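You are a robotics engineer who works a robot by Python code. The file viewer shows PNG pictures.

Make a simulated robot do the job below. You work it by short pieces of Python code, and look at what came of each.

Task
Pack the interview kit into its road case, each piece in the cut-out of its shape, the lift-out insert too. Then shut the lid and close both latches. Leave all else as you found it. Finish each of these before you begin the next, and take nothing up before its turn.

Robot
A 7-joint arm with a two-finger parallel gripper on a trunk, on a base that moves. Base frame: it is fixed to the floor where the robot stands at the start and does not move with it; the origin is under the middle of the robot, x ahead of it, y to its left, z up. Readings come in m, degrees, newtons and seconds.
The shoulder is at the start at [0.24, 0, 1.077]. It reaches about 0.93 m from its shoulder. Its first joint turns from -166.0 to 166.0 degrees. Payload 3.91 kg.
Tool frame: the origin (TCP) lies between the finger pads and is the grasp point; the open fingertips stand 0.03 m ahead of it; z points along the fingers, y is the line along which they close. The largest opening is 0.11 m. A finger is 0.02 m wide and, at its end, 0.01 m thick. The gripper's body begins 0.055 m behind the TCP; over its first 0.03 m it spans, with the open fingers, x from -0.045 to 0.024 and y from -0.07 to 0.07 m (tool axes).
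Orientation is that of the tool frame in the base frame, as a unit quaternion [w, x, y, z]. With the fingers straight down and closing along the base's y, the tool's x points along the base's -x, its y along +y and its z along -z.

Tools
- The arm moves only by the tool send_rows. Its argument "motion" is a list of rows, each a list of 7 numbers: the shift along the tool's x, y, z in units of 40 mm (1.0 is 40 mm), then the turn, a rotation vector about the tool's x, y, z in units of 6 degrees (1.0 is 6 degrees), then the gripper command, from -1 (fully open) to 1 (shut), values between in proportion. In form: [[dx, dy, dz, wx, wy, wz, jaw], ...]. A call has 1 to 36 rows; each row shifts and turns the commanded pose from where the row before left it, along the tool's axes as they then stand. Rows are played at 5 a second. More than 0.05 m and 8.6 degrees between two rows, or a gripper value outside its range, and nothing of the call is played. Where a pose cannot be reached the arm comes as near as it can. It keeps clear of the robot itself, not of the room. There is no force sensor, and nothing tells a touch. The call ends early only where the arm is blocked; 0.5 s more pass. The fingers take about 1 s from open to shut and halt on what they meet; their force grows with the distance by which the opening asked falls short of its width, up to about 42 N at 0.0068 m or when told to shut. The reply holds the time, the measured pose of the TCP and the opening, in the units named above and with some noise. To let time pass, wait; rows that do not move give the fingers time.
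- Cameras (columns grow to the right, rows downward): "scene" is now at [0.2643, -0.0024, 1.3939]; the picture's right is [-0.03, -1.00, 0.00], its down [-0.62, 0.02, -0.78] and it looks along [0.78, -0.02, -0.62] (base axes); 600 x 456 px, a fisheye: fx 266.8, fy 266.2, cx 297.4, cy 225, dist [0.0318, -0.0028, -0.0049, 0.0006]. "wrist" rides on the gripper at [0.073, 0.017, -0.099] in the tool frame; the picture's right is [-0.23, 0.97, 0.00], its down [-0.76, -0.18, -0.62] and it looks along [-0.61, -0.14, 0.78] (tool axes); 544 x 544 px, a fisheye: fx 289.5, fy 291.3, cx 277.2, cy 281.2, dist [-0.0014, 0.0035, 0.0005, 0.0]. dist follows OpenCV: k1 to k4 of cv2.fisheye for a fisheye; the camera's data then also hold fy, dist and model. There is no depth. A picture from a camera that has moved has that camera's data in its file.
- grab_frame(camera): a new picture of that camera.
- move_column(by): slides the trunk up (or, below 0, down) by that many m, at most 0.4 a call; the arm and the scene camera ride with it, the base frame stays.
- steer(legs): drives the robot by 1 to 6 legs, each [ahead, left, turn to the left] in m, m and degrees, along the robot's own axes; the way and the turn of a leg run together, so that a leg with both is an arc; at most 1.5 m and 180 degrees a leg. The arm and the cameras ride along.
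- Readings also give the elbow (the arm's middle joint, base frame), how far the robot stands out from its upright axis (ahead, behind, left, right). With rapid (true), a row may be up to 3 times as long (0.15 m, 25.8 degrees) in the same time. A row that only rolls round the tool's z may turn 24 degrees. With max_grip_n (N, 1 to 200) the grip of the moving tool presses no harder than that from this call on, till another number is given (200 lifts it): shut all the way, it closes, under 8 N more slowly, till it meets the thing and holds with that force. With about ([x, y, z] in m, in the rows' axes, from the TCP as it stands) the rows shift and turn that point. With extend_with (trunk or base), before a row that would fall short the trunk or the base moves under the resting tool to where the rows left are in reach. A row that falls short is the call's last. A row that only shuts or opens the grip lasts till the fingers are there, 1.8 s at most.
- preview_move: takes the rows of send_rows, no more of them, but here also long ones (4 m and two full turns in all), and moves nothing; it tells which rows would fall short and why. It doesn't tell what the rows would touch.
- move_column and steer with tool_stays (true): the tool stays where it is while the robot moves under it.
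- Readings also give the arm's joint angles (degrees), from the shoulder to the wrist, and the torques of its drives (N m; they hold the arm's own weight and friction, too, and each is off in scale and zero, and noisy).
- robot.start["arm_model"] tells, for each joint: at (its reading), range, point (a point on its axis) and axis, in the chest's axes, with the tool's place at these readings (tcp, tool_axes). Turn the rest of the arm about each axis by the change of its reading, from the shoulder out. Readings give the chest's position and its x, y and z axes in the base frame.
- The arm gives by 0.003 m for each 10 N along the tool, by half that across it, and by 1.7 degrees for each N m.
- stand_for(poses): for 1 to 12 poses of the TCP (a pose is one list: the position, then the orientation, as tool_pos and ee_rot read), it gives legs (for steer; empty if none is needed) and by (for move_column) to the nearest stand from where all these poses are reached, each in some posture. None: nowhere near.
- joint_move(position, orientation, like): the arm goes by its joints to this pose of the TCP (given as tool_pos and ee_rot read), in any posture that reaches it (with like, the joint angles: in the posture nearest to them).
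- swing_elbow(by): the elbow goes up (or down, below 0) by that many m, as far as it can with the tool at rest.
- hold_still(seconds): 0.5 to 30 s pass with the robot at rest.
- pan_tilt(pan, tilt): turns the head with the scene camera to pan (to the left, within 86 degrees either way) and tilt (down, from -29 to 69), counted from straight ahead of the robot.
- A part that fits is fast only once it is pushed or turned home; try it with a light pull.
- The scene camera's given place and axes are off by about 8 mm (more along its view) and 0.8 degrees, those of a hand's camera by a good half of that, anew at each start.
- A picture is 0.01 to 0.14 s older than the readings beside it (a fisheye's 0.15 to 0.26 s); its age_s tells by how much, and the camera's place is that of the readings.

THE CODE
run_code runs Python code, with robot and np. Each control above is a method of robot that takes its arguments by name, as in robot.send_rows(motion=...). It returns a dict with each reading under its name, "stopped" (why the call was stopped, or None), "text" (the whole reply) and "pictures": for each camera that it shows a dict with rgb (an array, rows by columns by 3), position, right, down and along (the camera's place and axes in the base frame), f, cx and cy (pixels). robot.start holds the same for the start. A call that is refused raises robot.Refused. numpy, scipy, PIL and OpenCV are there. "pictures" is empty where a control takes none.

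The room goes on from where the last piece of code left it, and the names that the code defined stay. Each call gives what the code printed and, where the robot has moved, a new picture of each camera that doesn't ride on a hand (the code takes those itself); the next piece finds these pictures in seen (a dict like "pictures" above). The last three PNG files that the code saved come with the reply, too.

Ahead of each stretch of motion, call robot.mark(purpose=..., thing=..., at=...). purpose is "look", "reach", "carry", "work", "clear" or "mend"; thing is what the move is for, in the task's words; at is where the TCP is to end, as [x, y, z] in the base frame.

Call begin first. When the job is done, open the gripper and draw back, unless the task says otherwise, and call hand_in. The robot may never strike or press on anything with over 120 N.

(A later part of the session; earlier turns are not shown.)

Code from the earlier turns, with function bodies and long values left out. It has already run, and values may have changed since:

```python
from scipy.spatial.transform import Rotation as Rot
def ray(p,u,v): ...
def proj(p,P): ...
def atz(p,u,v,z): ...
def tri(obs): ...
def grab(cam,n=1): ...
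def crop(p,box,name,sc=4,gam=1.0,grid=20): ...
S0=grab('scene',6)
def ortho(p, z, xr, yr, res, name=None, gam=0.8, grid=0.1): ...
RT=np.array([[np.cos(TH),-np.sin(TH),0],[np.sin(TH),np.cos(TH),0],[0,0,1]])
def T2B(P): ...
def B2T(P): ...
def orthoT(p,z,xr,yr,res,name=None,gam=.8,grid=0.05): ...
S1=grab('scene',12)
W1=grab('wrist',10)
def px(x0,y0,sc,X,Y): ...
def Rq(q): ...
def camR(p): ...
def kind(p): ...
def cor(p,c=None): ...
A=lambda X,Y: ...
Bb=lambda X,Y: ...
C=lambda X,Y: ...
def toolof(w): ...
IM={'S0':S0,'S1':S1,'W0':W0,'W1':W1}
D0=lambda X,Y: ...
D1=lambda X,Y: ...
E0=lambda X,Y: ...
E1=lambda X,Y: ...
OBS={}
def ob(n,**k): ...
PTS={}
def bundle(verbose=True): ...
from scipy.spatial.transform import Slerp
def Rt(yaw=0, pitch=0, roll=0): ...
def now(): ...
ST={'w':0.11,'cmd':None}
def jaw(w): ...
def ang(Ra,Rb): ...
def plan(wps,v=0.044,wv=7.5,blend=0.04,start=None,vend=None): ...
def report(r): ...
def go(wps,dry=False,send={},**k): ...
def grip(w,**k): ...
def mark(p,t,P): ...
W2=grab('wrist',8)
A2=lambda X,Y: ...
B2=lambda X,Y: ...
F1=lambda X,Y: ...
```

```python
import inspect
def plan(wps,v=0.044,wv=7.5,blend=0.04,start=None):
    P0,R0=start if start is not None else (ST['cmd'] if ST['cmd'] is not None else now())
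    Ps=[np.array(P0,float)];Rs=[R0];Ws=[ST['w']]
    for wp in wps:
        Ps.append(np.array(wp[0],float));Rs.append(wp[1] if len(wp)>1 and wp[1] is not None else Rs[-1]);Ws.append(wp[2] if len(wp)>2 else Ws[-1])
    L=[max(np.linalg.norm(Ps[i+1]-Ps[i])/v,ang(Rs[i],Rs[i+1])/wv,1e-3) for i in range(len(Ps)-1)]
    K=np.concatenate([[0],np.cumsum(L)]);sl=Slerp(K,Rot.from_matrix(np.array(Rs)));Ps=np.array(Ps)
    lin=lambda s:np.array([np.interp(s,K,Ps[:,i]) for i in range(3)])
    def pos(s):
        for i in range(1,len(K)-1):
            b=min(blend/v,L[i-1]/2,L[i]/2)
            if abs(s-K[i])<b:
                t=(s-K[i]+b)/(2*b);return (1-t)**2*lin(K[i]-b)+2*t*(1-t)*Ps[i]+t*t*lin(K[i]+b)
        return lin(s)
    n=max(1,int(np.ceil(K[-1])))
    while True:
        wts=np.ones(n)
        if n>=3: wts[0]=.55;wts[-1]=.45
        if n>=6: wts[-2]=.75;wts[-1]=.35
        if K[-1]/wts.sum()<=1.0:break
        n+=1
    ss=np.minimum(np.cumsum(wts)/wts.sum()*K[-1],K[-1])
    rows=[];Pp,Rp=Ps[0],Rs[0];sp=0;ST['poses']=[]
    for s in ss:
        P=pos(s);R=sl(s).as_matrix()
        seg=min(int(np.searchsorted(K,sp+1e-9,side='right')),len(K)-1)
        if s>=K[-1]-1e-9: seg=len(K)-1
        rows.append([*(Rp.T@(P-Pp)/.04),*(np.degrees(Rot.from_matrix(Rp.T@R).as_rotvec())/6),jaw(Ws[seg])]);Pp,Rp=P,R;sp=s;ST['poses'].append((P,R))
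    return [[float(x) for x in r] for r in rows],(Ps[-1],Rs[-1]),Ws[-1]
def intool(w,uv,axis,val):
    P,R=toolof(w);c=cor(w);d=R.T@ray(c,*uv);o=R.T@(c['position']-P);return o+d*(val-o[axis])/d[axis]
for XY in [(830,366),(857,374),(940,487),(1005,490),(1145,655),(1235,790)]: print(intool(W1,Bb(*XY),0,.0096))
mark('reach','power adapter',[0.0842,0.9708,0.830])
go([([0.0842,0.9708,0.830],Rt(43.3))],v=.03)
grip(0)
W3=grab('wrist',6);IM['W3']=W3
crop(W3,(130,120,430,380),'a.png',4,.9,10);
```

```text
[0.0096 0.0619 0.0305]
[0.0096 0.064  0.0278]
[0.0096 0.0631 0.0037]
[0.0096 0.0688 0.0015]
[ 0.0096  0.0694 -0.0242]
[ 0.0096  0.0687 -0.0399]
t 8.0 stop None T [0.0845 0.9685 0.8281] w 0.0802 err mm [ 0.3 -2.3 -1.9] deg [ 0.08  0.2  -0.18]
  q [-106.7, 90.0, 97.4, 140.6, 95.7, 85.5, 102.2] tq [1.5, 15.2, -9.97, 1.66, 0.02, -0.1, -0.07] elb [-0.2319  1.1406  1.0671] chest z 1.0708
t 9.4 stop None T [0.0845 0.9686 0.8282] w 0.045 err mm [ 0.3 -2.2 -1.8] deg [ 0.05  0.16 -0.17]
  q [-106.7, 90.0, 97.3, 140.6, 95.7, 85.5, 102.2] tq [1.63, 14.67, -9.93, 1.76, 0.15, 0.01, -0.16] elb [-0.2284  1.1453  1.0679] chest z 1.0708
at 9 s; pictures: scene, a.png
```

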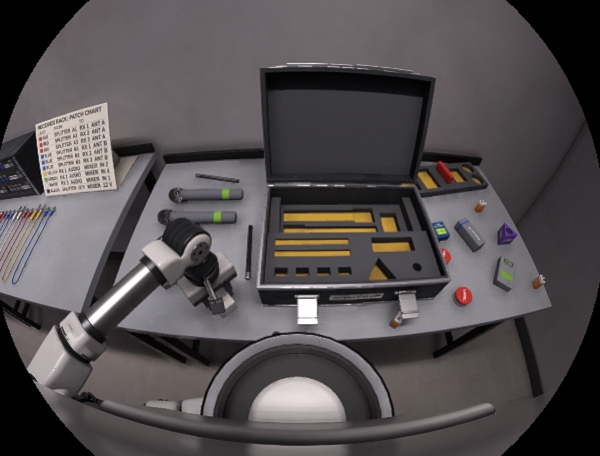

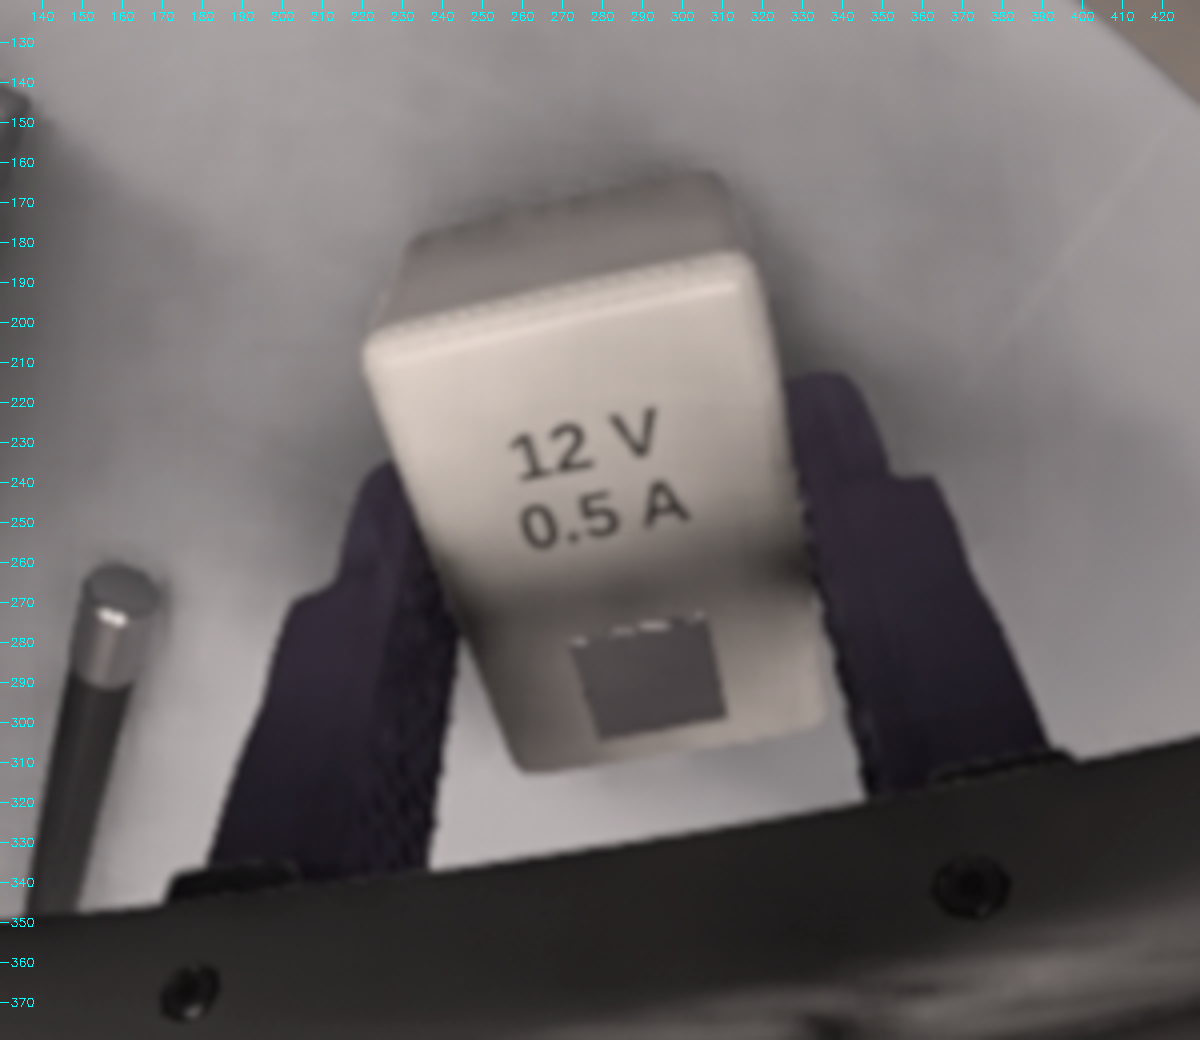

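```python
A3=lambda X,Y:px(130,120,4,X,Y)
for XY in [(362,342),(752,247),(828,723),(519,775)]: print(intool(W3,A3(*XY),2,.0125))
for XY in [(410,238),(720,167)]: print(intool(W3,A3(*XY),2,.050))
for XY in [(709,614),(729,717),(598,742),(571,643)]: print(intool(W3,A3(*XY),2,.0108))
ST['cmd']=now()
wp=[([0.0845,0.9686,0.955],),([0.20,0.75,0.965],Rt(20)),([0.30,0.533,0.945],Rt(0))]
go(wp,dry=True)
mark('carry','power adapter',[0.30,0.533,0.945])
go(wp,blend=.05)
W4=grab('wrist',8);IM['W4']=W4
crop(W4,(0,0,544,400),'a.png',3,.75);
```

```text
[ 0.0339 -0.0213  0.0125]
[0.0347 0.0219 0.0125]
[-0.0334  0.022   0.0125]
[-0.0332 -0.0219  0.0125]
[ 0.0332 -0.0215  0.05  ]
[0.0333 0.0219 0.05  ]
[-0.01    0.0091  0.0108]
[-0.0275  0.0088  0.0108]
[-0.028  -0.0092  0.0108]
[-0.0106 -0.0087  0.0108]
16 every row is in reach
t 13.1 stop None T [0.2996 0.5335 0.9493] w 0.045 err mm [-0.4  0.5  4.3] deg [ 0.02 -0.26  0.01]
  q [-20.4, 104.2, 89.3, 95.5, 76.0, 89.3, 104.3] tq [1.02, 20.89, -12.37, -1.18, 0.23, -0.16, -0.2] elb [0.1751 0.8719 1.1501] chest z 1.0613
at 13 s; pictures: scene, a.png
```

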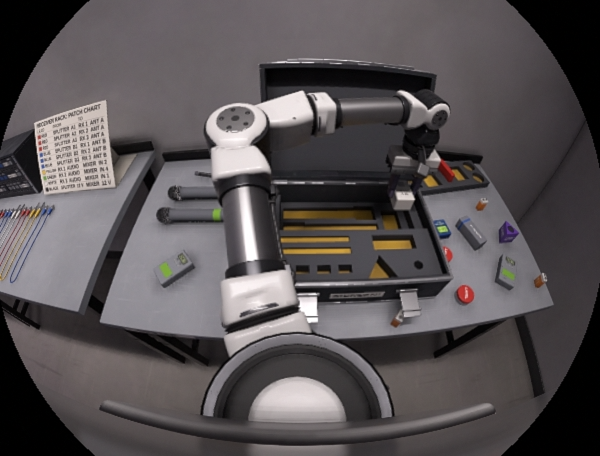

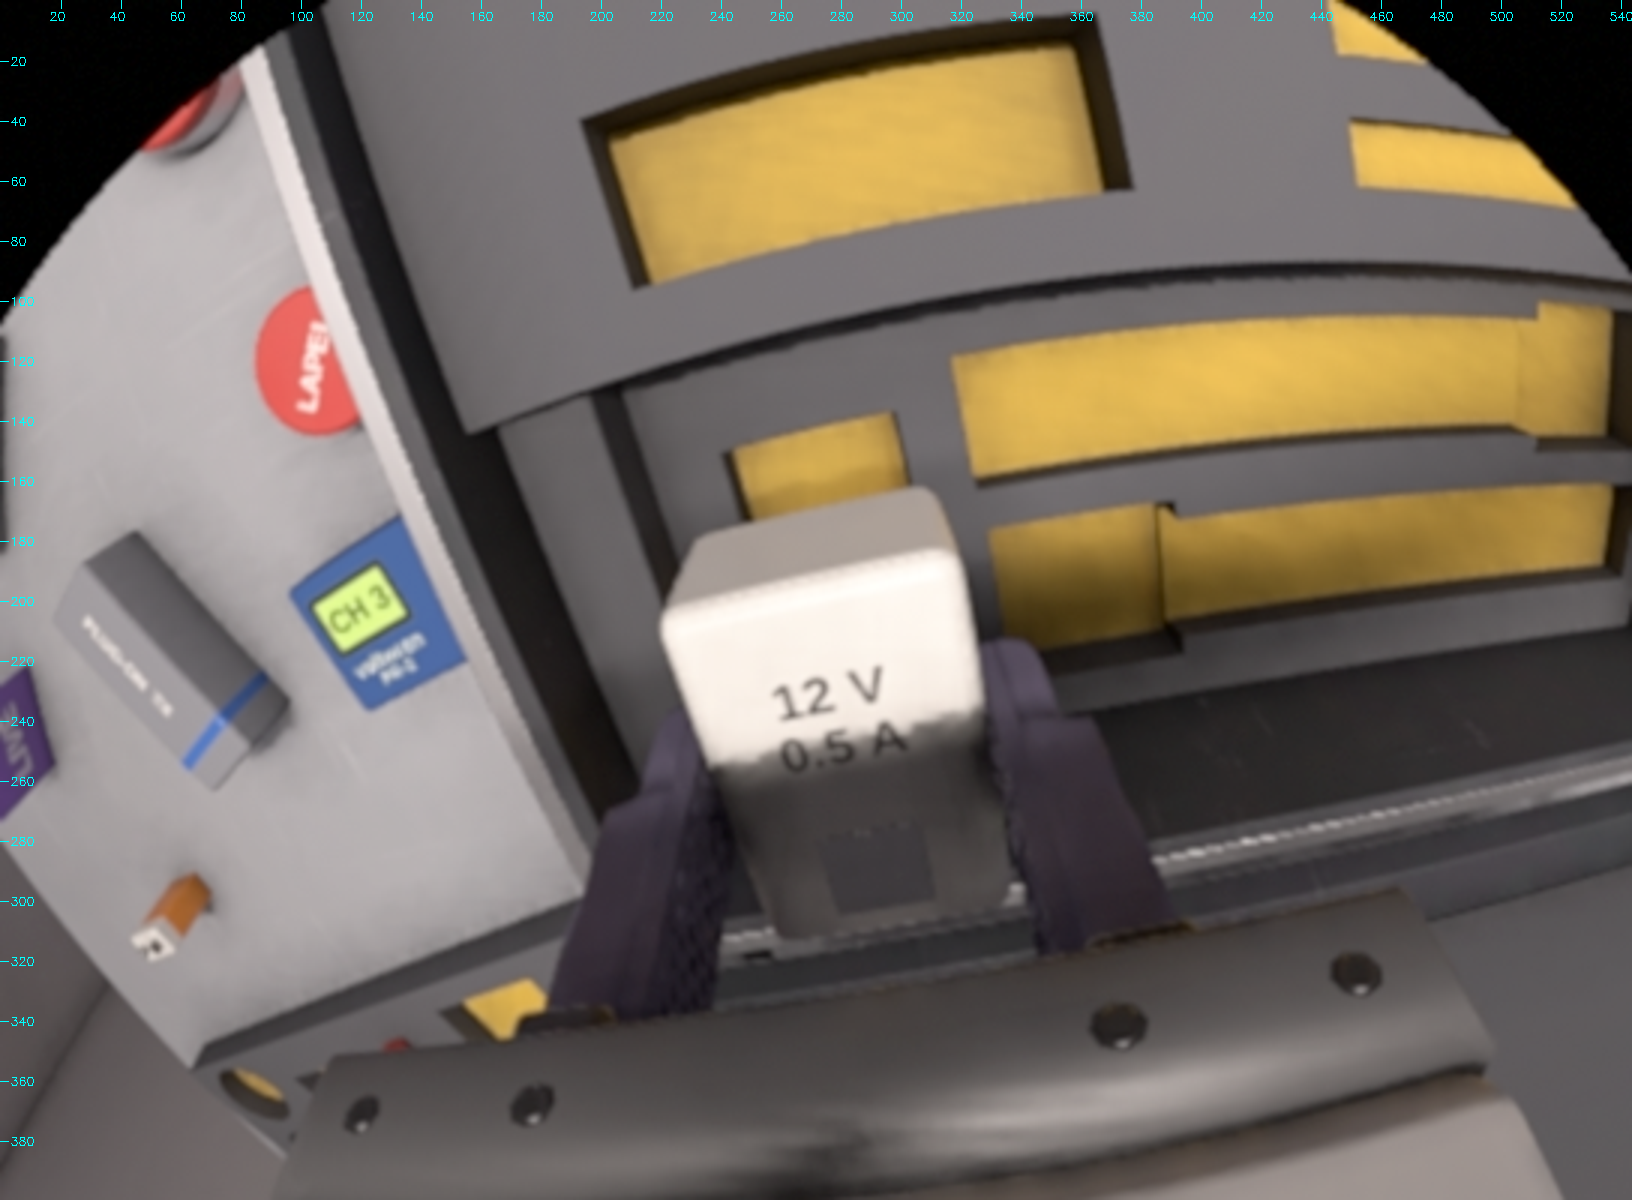

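```python
crop(W4,(140,0,390,200),'a.png',6,.7,10);
crop(W4,(310,0,544,240),'b.png',6,.65,10);
```

```text
at 13 s; pictures: a.png, b.png
```

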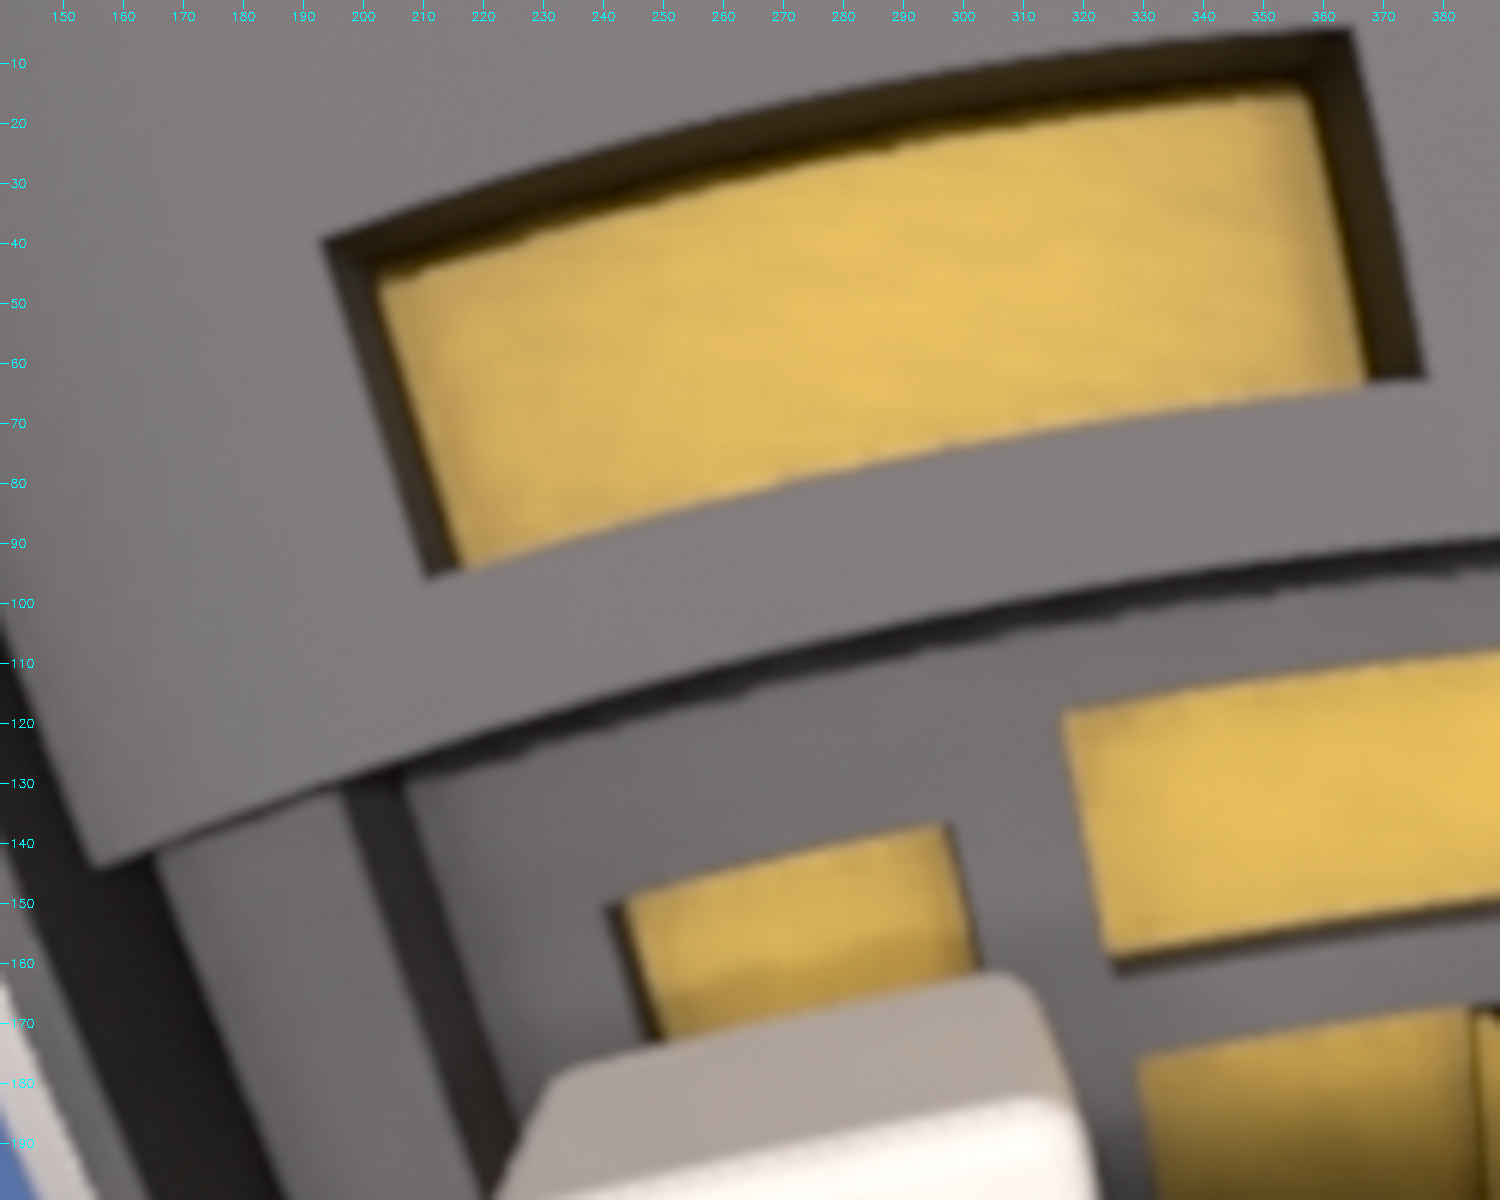

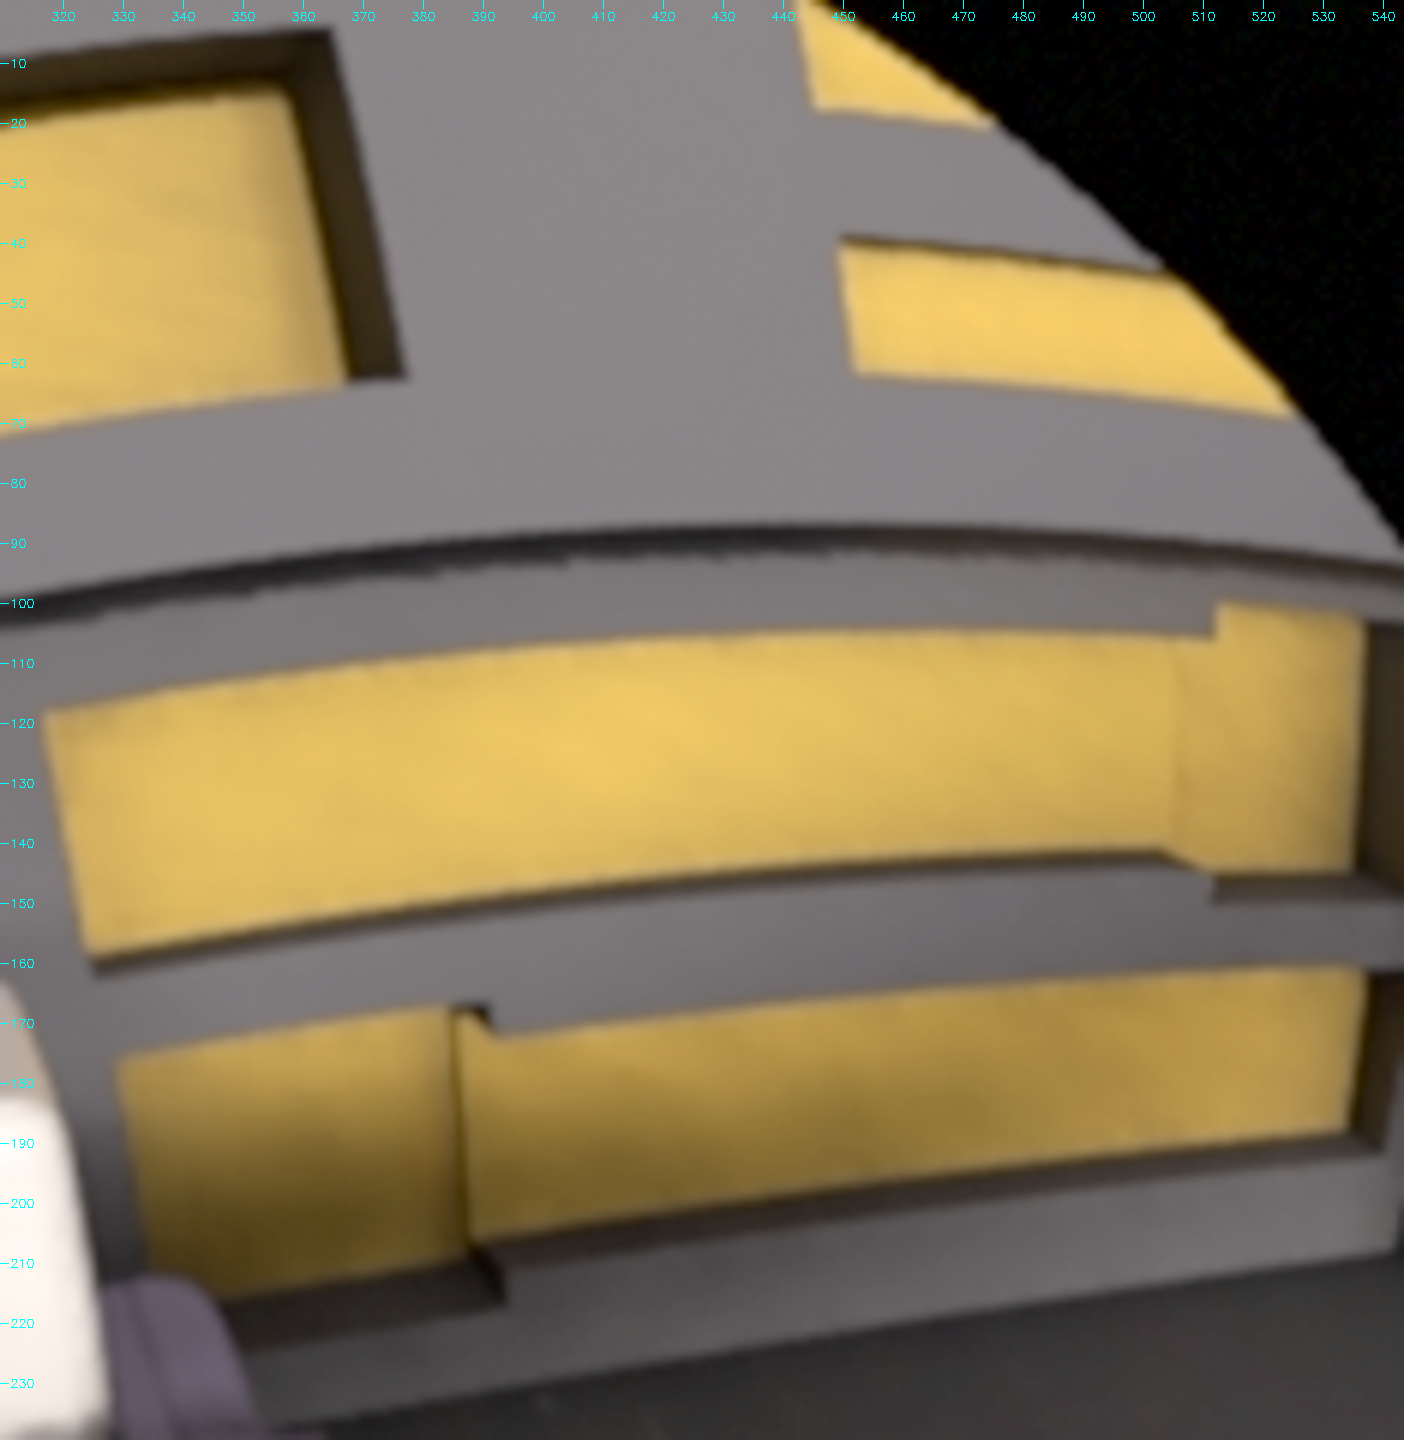

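```python
A4=lambda X,Y:px(140,0,6,X,Y);B4=lambda X,Y:px(310,0,6,X,Y)
ob('r1',W4=A4(1431,379));ob('r2',W4=A4(426,580));ob('r3',W4=A4(319,239),S1=E1(986,491));ob('r4',W4=A4(1352,27),S1=E1(735,506))
ob('an1FR',W4=B4(815,109));ob('an2FR',W4=B4(855,375));ob('an2NR',W4=B4(838,235),S1=E1(594,457),W1=F1(183,768))
ob('m2step',W4=B4(509,1306));ob('ffFR',W4=A4(92,872),S1=E1(1053,374))
ob('m1FR',W4=B4(92,980),S1=E1(755,347),W1=F1(322,897));ob('m1step',W4=B4(1210,903),S1=E1(329,338))
ob('m2FL',W4=B4(1384,1155),S1=E1(199,254));ob('m2NR',W4=B4(116,1057),W1=F1(352,930),S1=E1(746,321))
ob('m2Nstep',W4=B4(494,1037),S1=E1(625,316))
OBS['r4'].pop('S1')
s=bundle()
for n in ['r1','r2','r3','an1FR','an2FR','an2NR','m2step','ffFR','m1FR','m1step','m2FL','m2NR','m2FR','m2Nstep','adFR','adFL','lowFR','ledgeRfl','b1nl','b1fl','b1nr','b1fr','an1FL','an2FL','an1NL','an2NL','rimin','tFL','cBL']:print(n,B2T(PTS[n]))
def onz(p,uv,z): return B2T(atz(cor(p),*uv,z))
ZL=np.mean([PTS[n][2] for n in['m2step','m1FR','m1step','m2FL','m2NR','m2FR','m2Nstep','adFR','adFL','lowFR']]);print('ZL',ZL)
for n,uv in dict(adNR=A4(603,906),adNL=A4(952,821),adR=A4(646,1043),adL=A4(986,968),m1NR=B4(44,712),m1Nstep=B4(1216,640),m1Nh=B4(1218,602),m1Fh=B4(1210,903),m2NR=B4(116,1057),m2Nh=B4(489,1003),m2NL=B4(1404,970),back=B4(1398,1250),back2=B4(300,1424),ledge=A4(403,787),wall=B4(800,555)).items():print(n,onz(W4,uv,ZL))
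```

```text
w [-0.0026 -0.0001 -0.006  -0.0026 -0.005  -0.0007] sd [0.0005 0.0005 0.0008 0.0025 0.0019 0.0013]
s [ 0.0039 -0.0045 -0.0016  0.0123 -0.0091 -0.0007] sd [0.0018 0.002  0.0012 0.003  0.0024 0.0015] fw 0.9615961472830307 cost 31.540846428203757
  res ('tFL', 'S0') [-2.4384  0.2281]
r1 [0.2177 0.6129 0.8619]
r2 [0.2185 0.506  0.861 ]
r3 [0.1784 0.5062 0.863 ]
an1FR [0.1859 0.6679 0.8605]
an2FR [0.2179 0.6683 0.8602]
an2NR [0.2013 0.6679 0.861 ]
m2step [0.3587 0.6309 0.8133]
ffFR [0.2368 0.4595 0.8634]
m1FR [0.2961 0.572  0.8103]
m1step [0.3006 0.7698 0.8118]
m2FL [0.3527 0.8302 0.8101]
m2NR [0.3083 0.5736 0.8114]
m2FR [0.3589 0.5738 0.811 ]
m2Nstep [0.3149 0.6318 0.8089]
adFR [0.3401 0.5073 0.8118]
adFL [0.3395 0.5541 0.8125]
lowFR [0.3737 0.4854 0.8149]
ledgeRfl [0.3755 0.4841 0.844 ]
b1nl [0.1195 0.8383 0.8604]
b1fl [0.1384 0.8394 0.8618]
b1nr [0.1198 0.8095 0.8605]
b1fr [0.1385 0.8104 0.8616]
an1FL [0.1846 0.8415 0.8625]
an2FL [0.2163 0.8417 0.8622]
an1NL [0.1679 0.8416 0.8615]
an2NL [0.2004 0.8418 0.8613]
rimin [0.0865 0.8656 0.8815]
tFL [-0.0041  1.3083  0.7771]
cBL [0.0797 0.8718 0.7788]
ZL 0.8115970258652052
adNR [0.2694 0.5049 0.8116]
adNL [0.2688 0.5542 0.8116]
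adR [0.2906 0.5051 0.8116]
adL [0.2907 0.5545 0.8116]
m1NR [0.2567 0.5721 0.8116]
m1Nstep [0.2554 0.7686 0.8116]
m1Nh [0.249  0.769  0.8116]
m1Fh [0.3009 0.7699 0.8116]
m2NR [0.3081 0.5732 0.8116]
m2Nh [0.3086 0.6303 0.8116]
m2NL [0.314  0.8253 0.8116]
back [0.3739 0.8395 0.8116]
back2 [0.3755 0.5946 0.8116]
ledge [0.2448 0.483  0.8116]
wall [0.2443 0.6862 0.8116]
at 13 s; pictures: none, as the robot has not moved
```

```python
def go(wps,dry=False,send={},meas=True,**k):
    if meas and 'start' not in k: k['start']=now()
    rows,end,w=plan(wps,**k)
    if dry:
        print(len(rows),robot.preview_move(motion=rows[:36])['text']);return
    for i in range(0,len(rows),36):
        r=robot.send_rows(motion=rows[i:i+36],**send)
        if r['stopped']: break
    ST['w']=w;ST['cmd']=end;report(r)
    if r['stopped']: ST['cmd']=None;print(r['text']);raise RuntimeError('stopped')
    return r
CY=0.4
mark('carry','power adapter',[0.305,0.5297,0.846])
go([([0.305,0.5297,0.869],Rt(CY))],v=.03)
W5=grab('wrist',6);IM['W5']=W5
crop(W5,(170,110,400,330),'a.png',5,.7,10);
```

```text
t 14.8 stop None T [0.3036 0.5329 0.8699] w 0.045 err mm [-1.4  3.2  0.9] deg [ 0.07 -0.07  0.16]
  q [-19.6, 97.6, 96.4, 96.4, 83.3, 82.8, 103.0] tq [1.52, 21.86, -12.95, 0.11, 0.08, -0.05, -0.14] elb [0.1844 0.8748 1.1164] chest z 1.0717
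at 15 s; pictures: scene, a.png
```

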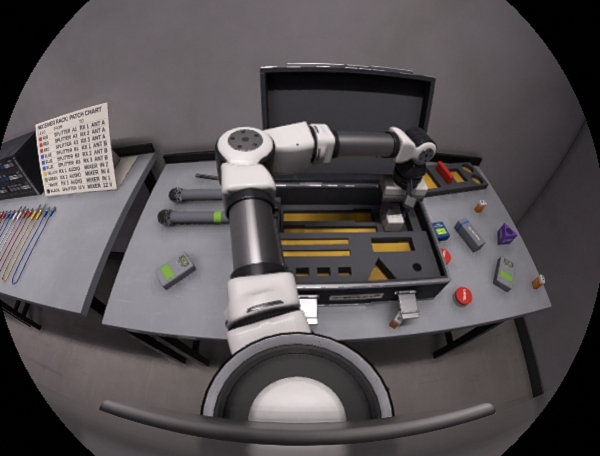

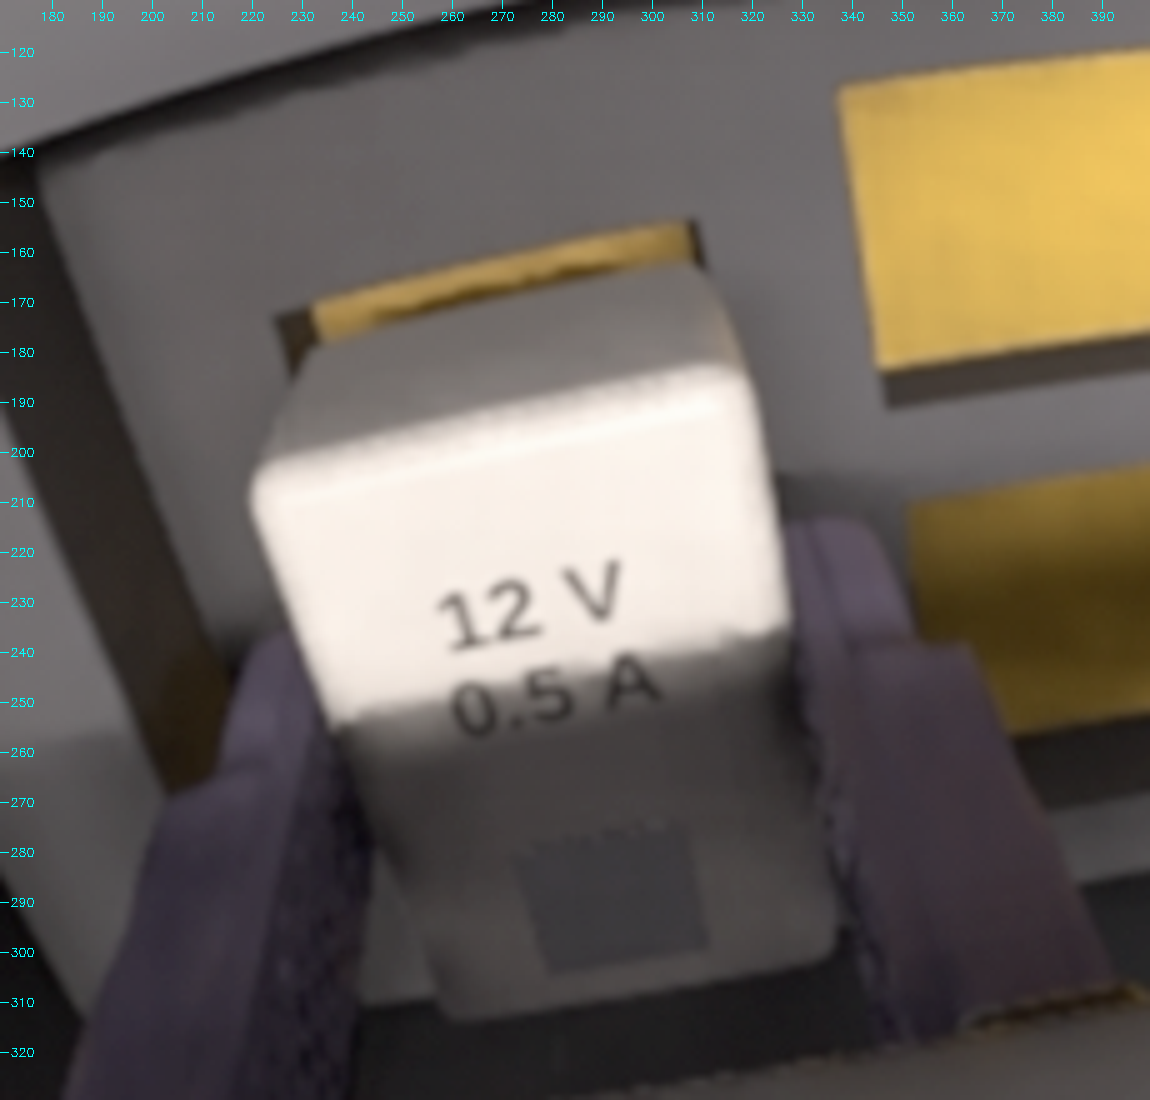

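```python
A5=lambda X,Y:px(170,110,5,X,Y)
for XY in [(273,317),(696,218),(836,88),(888,410),(907,507)]:print(onz(W5,A5(*XY),ZL))
print(B2T(ST['r']['tool_pos']),now()[0])
am=robot.start['arm_model']
def fk(r):
    q=np.radians(np.array(r['joint angles'])-am['at']);R=np.eye(3);t=np.zeros(3)
    for a,p,d in zip(am['axis'],am['point'],q):
        Rj=Rot.from_rotvec(np.array(a)/np.linalg.norm(a)*d).as_matrix();p=np.array(p)
        t=t+R@(p-Rj@p);R=R@Rj
    C=np.array(r['chest axes']).T
    return B2T(np.array(r['chest position'])+C@(R@am['tcp']+t))
print(fk(ST['r']));print(ST['r']['text'])
```

```text
[0.2682 0.5057 0.8116]
[0.2676 0.5553 0.8116]
[0.2554 0.5732 0.8116]
[0.295  0.5739 0.8116]
[0.3083 0.575  0.8116]
[0.303  0.5331 0.8691] [0.3036 0.5329 0.8699]
[0.303  0.5333 0.8697]
time: 14.8
tool_pos: [0.9617, 0.2761, 0.8691]
ee_rot: [0.0, -0.1, 0.995, 0.001]
width: 0.045
joint angles: [-19.6, 97.6, 96.4, 96.4, 83.3, 82.8, 103.0]
joint torques: [1.52, 21.86, -12.95, 0.11, 0.08, -0.05, -0.14]
elbow: [0.7801, 0.5889, 1.1164]
joints allow a turn about the tool's z of: [60.0, -280.0]
trunk travel left (down, up): [-0.585, 0.098]
robot x, y, heading: [0.2196, 0.3965, 10.6]
stands out: [0.755, 0.34, 0.34, 0.34]
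chest position: [0.3555, 0.4201, 1.0717]
chest axes: [[0.9833, 0.1817, -0.0001], [-0.1817, 0.9833, 0.0], [0.0001, 0.0, 1.0]]
head pan, tilt: [0.1, 52.0]
at 15 s; pictures: none, as the robot has not moved
```

```python
def rel(d,dR=None,**k):
    P,R=now();return go([(P+np.array(d),R if dR is None else Rot.from_rotvec(np.radians(dR)).as_matrix()@R)],**k)
rel([0,-.0024,-.004])
W6=grab('wrist',4);IM['W6']=W6
crop(W6,(200,130,370,230),'a.png',7,.7,10);
```

```text
t 15.4 stop None T [0.3046 0.53   0.8649] w 0.045 err mm [ 1.  -0.4 -1. ] deg [0.01 0.04 0.  ]
  q [-19.0, 97.2, 96.9, 95.7, 83.6, 82.6, 103.1] tq [1.63, 21.36, -12.36, 0.1, 0.26, -0.16, -0.15] elb [0.1871 0.8694 1.1132] chest z 1.0716
at 15 s; pictures: scene, a.png
```

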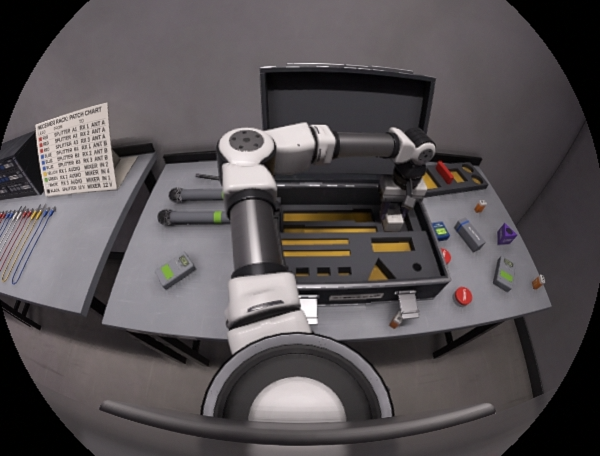

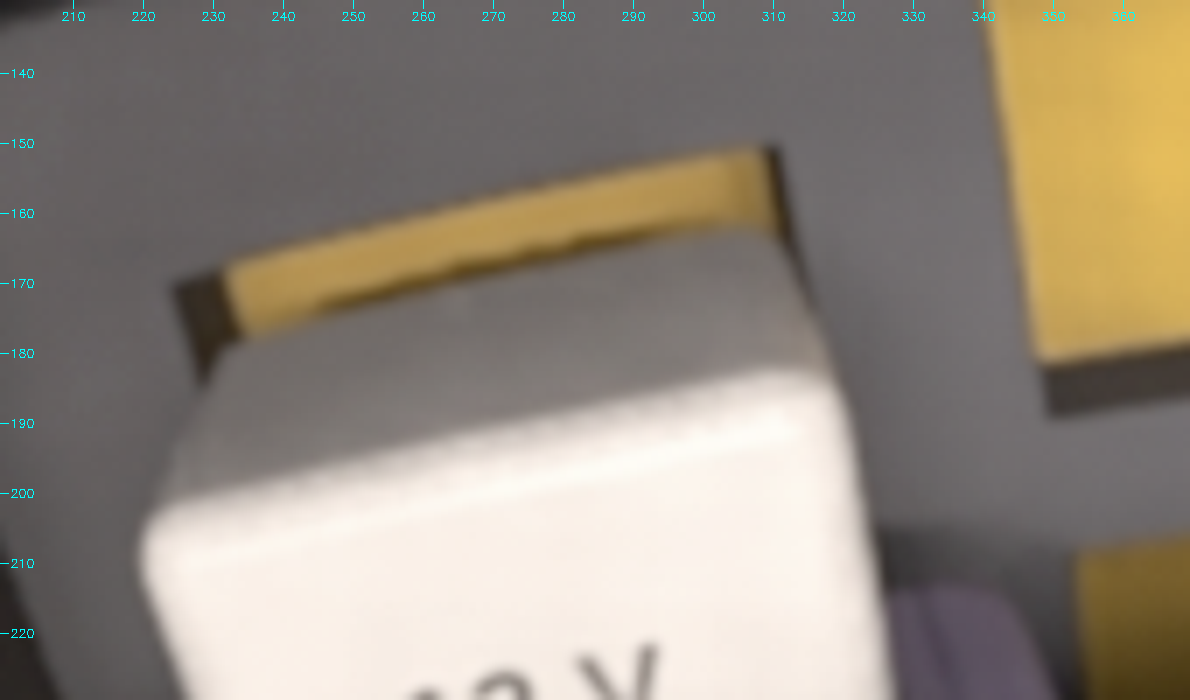

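```python
P,R=now()
for XY in [(170,284),(779,143)]:
    uv=px(200,130,7,*XY);print(onz(W6,uv,ZL),intool(W6,uv,2,P[2]-ZL))
print(P,B2T(ST['r']['tool_pos']))
```

```text
[0.2662 0.5045 0.8116] [ 0.0387 -0.0253  0.0533]
[0.2657 0.5536 0.8116] [0.0386 0.0239 0.0533]
[0.3046 0.53   0.8649] [0.3055 0.5298 0.8642]
at 15 s; pictures: none, as the robot has not moved
```

```python
P,R=now()
go([(P+[-.0022,-.0008,-.0005],R),(P+[-.0022,-.0008,-.0185],R)],v=.008,blend=.001)
W7=grab('wrist',4);IM['W7']=W7
crop(W7,(170,110,400,330),'a.png',5,.7,10);
```

```text
t 16.7 stop None T [0.3028 0.5298 0.8466] w 0.045 err mm [0.4 0.5 0.2] deg [ 0.   -0.06 -0.11]
  q [-18.8, 95.9, 98.3, 96.0, 85.1, 81.2, 102.5] tq [1.66, 20.89, -12.41, 0.07, 0.23, -0.28, -0.21] elb [0.185  0.8704 1.1006] chest z 1.0717
at 17 s; pictures: scene, a.png
```

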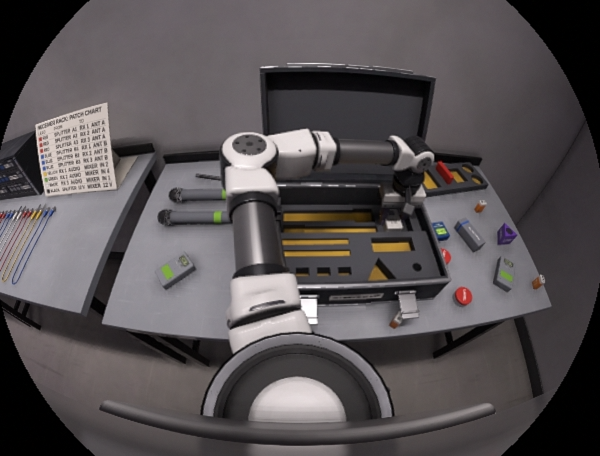

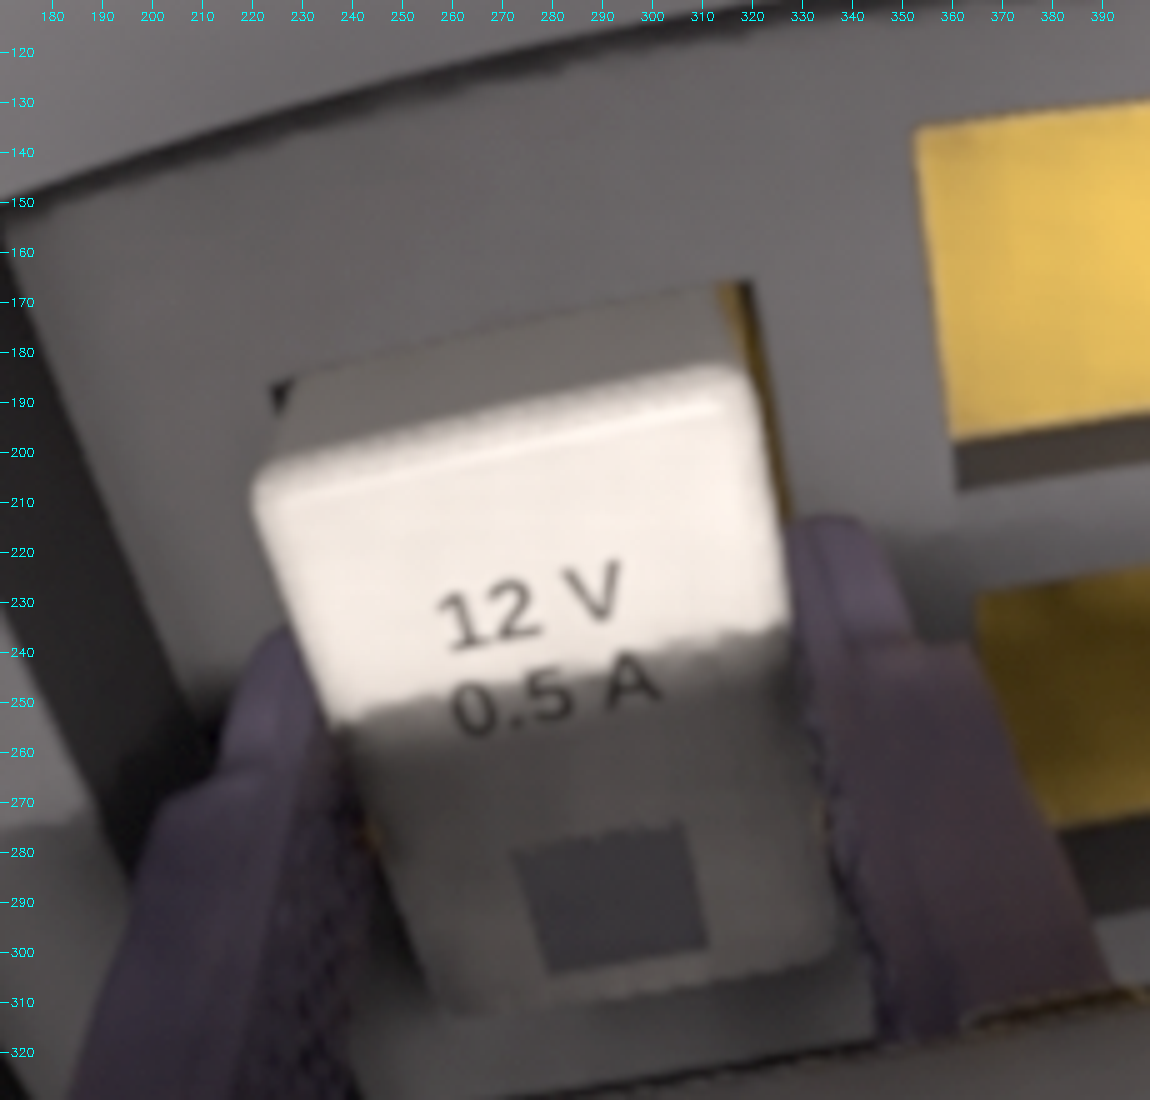

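```python
def onplane(p,uv,axis,val):
    c=cor(p);d=RT.T@ray(c,*uv);o=B2T(c['position']);return o+d*(val-o[axis])/d[axis]
a=onz(W7,A5(958,493),ZL);print('m1 body',a,onplane(W7,A5(951,442),0,a[0]))
a=onz(W4,B4(509,1306),ZL);print('m2 head',a,onplane(W4,B4(466,1255),0,a[0]))
a=onz(W4,B4(1384,1155),ZL);print('m2 body',a,onplane(W4,B4(1347,1130),0,a[0]))
a=onz(W4,A4(319,239),.862);print('tx',a,onplane(W4,A4(377,281),1,a[1]))
crop(S1,(245,55,450,200),'a.png',6,.7,10);
crop(S0,(100,105,245,230),'b.png',8,.7,10);
```

```text
m1 body [0.295  0.5736 0.8116] [0.295  0.5761 0.7986]
m2 head [0.3601 0.6314 0.8116] [0.3601 0.6304 0.7921]
m2 body [0.3521 0.8284 0.8116] [0.3521 0.8283 0.7999]
tx [0.1783 0.5058 0.862 ] [0.1809 0.5058 0.84  ]
at 17 s; pictures: a.png, b.png
```

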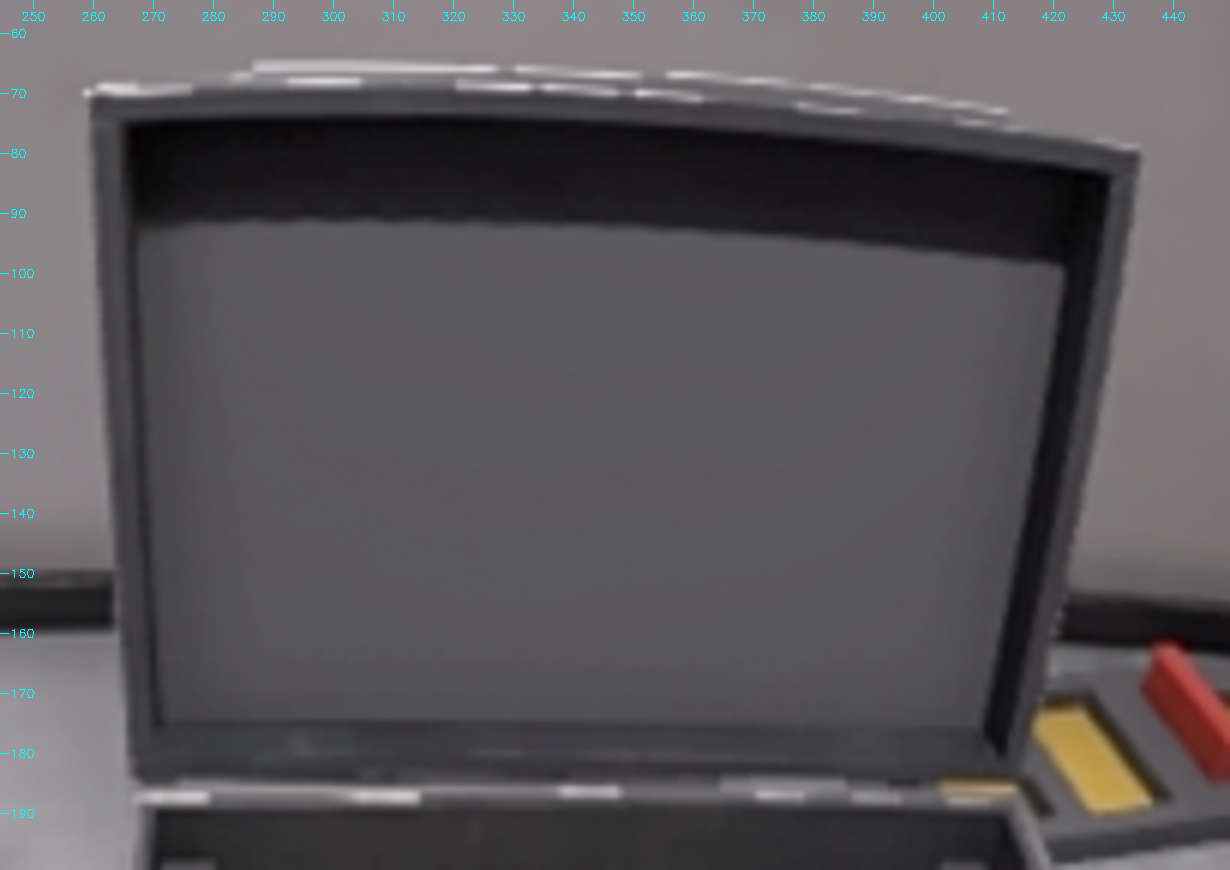

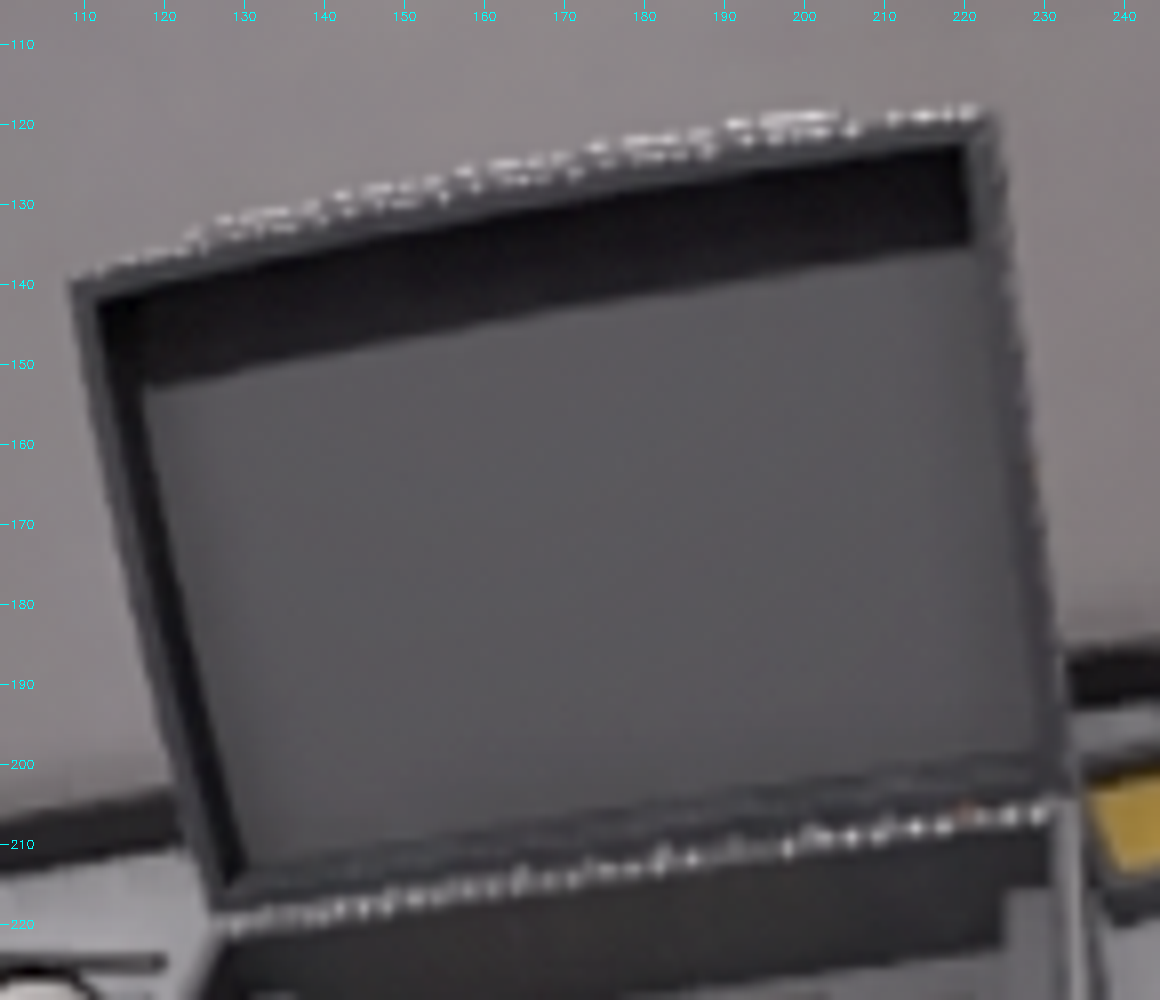

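```python
L1=lambda X,Y:px(245,55,6,X,Y);L0=lambda X,Y:px(100,105,8,X,Y)
def triT(*o):
    X,r=tri([(cor(p),*uv) for p,uv in o]);return B2T(X),r
print('TLin',triT((S0,L0(94,301)),(S1,L1(124,122))));print('TRin',triT((S0,L0(965,141)),(S1,L1(1111,170))))
print('TLout',triT((S0,L0(68,282)),(S1,L1(88,95))));print('TRout',triT((S0,L0(994,115)),(S1,L1(1141,149))))
print('BLin',triT((S0,L0(226,890)),(S1,L1(148,756))));print('BLfoam',triT((S0,L0(250,865)),(S1,L1(161,722))))
print('TLfoam',triT((S0,L0(143,388)),(S1,L1(141,229))))
print('back wall in',triT((S0,L0(228,940)),(S1,L1(157,806))))
for n,XY in dict(AH=(436,412),AT=(990,414),BH=(522,257),BT=(1038,250)).items(): print(n,onz(S1,C(*XY),.798))
for n,XY in dict(a=(708,118),b=(1012,160)).items(): print(n,onz(S1,C(*XY),.783))
# hand housing
S2=IM['S2'];crop(S1,(80,170,190,270),'a.png',9,.8,10)
P,R=toolof(W1)
for XY in [(405,338),(345,484),(425,582)]:
    c=cor(S1);d=R.T@ray(c,*C(*XY));o=R.T@(c['position']-P);print(XY,[o+d*(x-o[0])/d[0] for x in(-.045,.024)])
```

```text
TLin (array([0.4567, 0.8585, 1.1675]), [[-0.0, 0.1], [0.0, -0.1]])
TRin (array([0.4635, 0.4611, 1.1673]), [[0.0, -0.1], [-0.0, 0.1]])
TLout (array([0.4639, 0.8724, 1.1771]), [[-0.0, 0.1], [0.0, -0.1]])
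TRout (array([0.4674, 0.4479, 1.1769]), [[0.0, -0.3], [-0.1, 0.4]])
BLin (array([0.3947, 0.8637, 0.8945]), [[-0.1, 0.3], [0.2, -0.4]])
BLfoam (array([0.4215, 0.8602, 0.8908]), [[-0.0, 0.1], [0.1, -0.1]])
TLfoam (array([0.4728, 0.8564, 1.1165]), [[-0.1, 0.5], [0.2, -0.8]])
back wall in (array([0.3724, 0.8596, 0.8825]), [[0.0, -0.0], [-0.0, 0.0]])
AH [0.3442 1.2276 0.798 ]
AT [0.3393 0.9658 0.798 ]
BH [0.4407 1.2156 0.798 ]
BT [0.435  0.9583 0.798 ]
a [0.5532 1.1528 0.783 ]
b [0.5123 0.9844 0.783 ]
(405, 338) [array([-0.045 , -0.0355, -0.0768]), array([ 0.024 , -0.0974, -0.1511])]
(345, 484) [array([-0.045 ,  0.017 , -0.0123]), array([ 0.024 , -0.0566, -0.1009])]
(425, 582) [array([-0.045 ,  0.0118,  0.0389]), array([ 0.024 , -0.0606, -0.061 ])]
at 17 s; pictures: a.png
```

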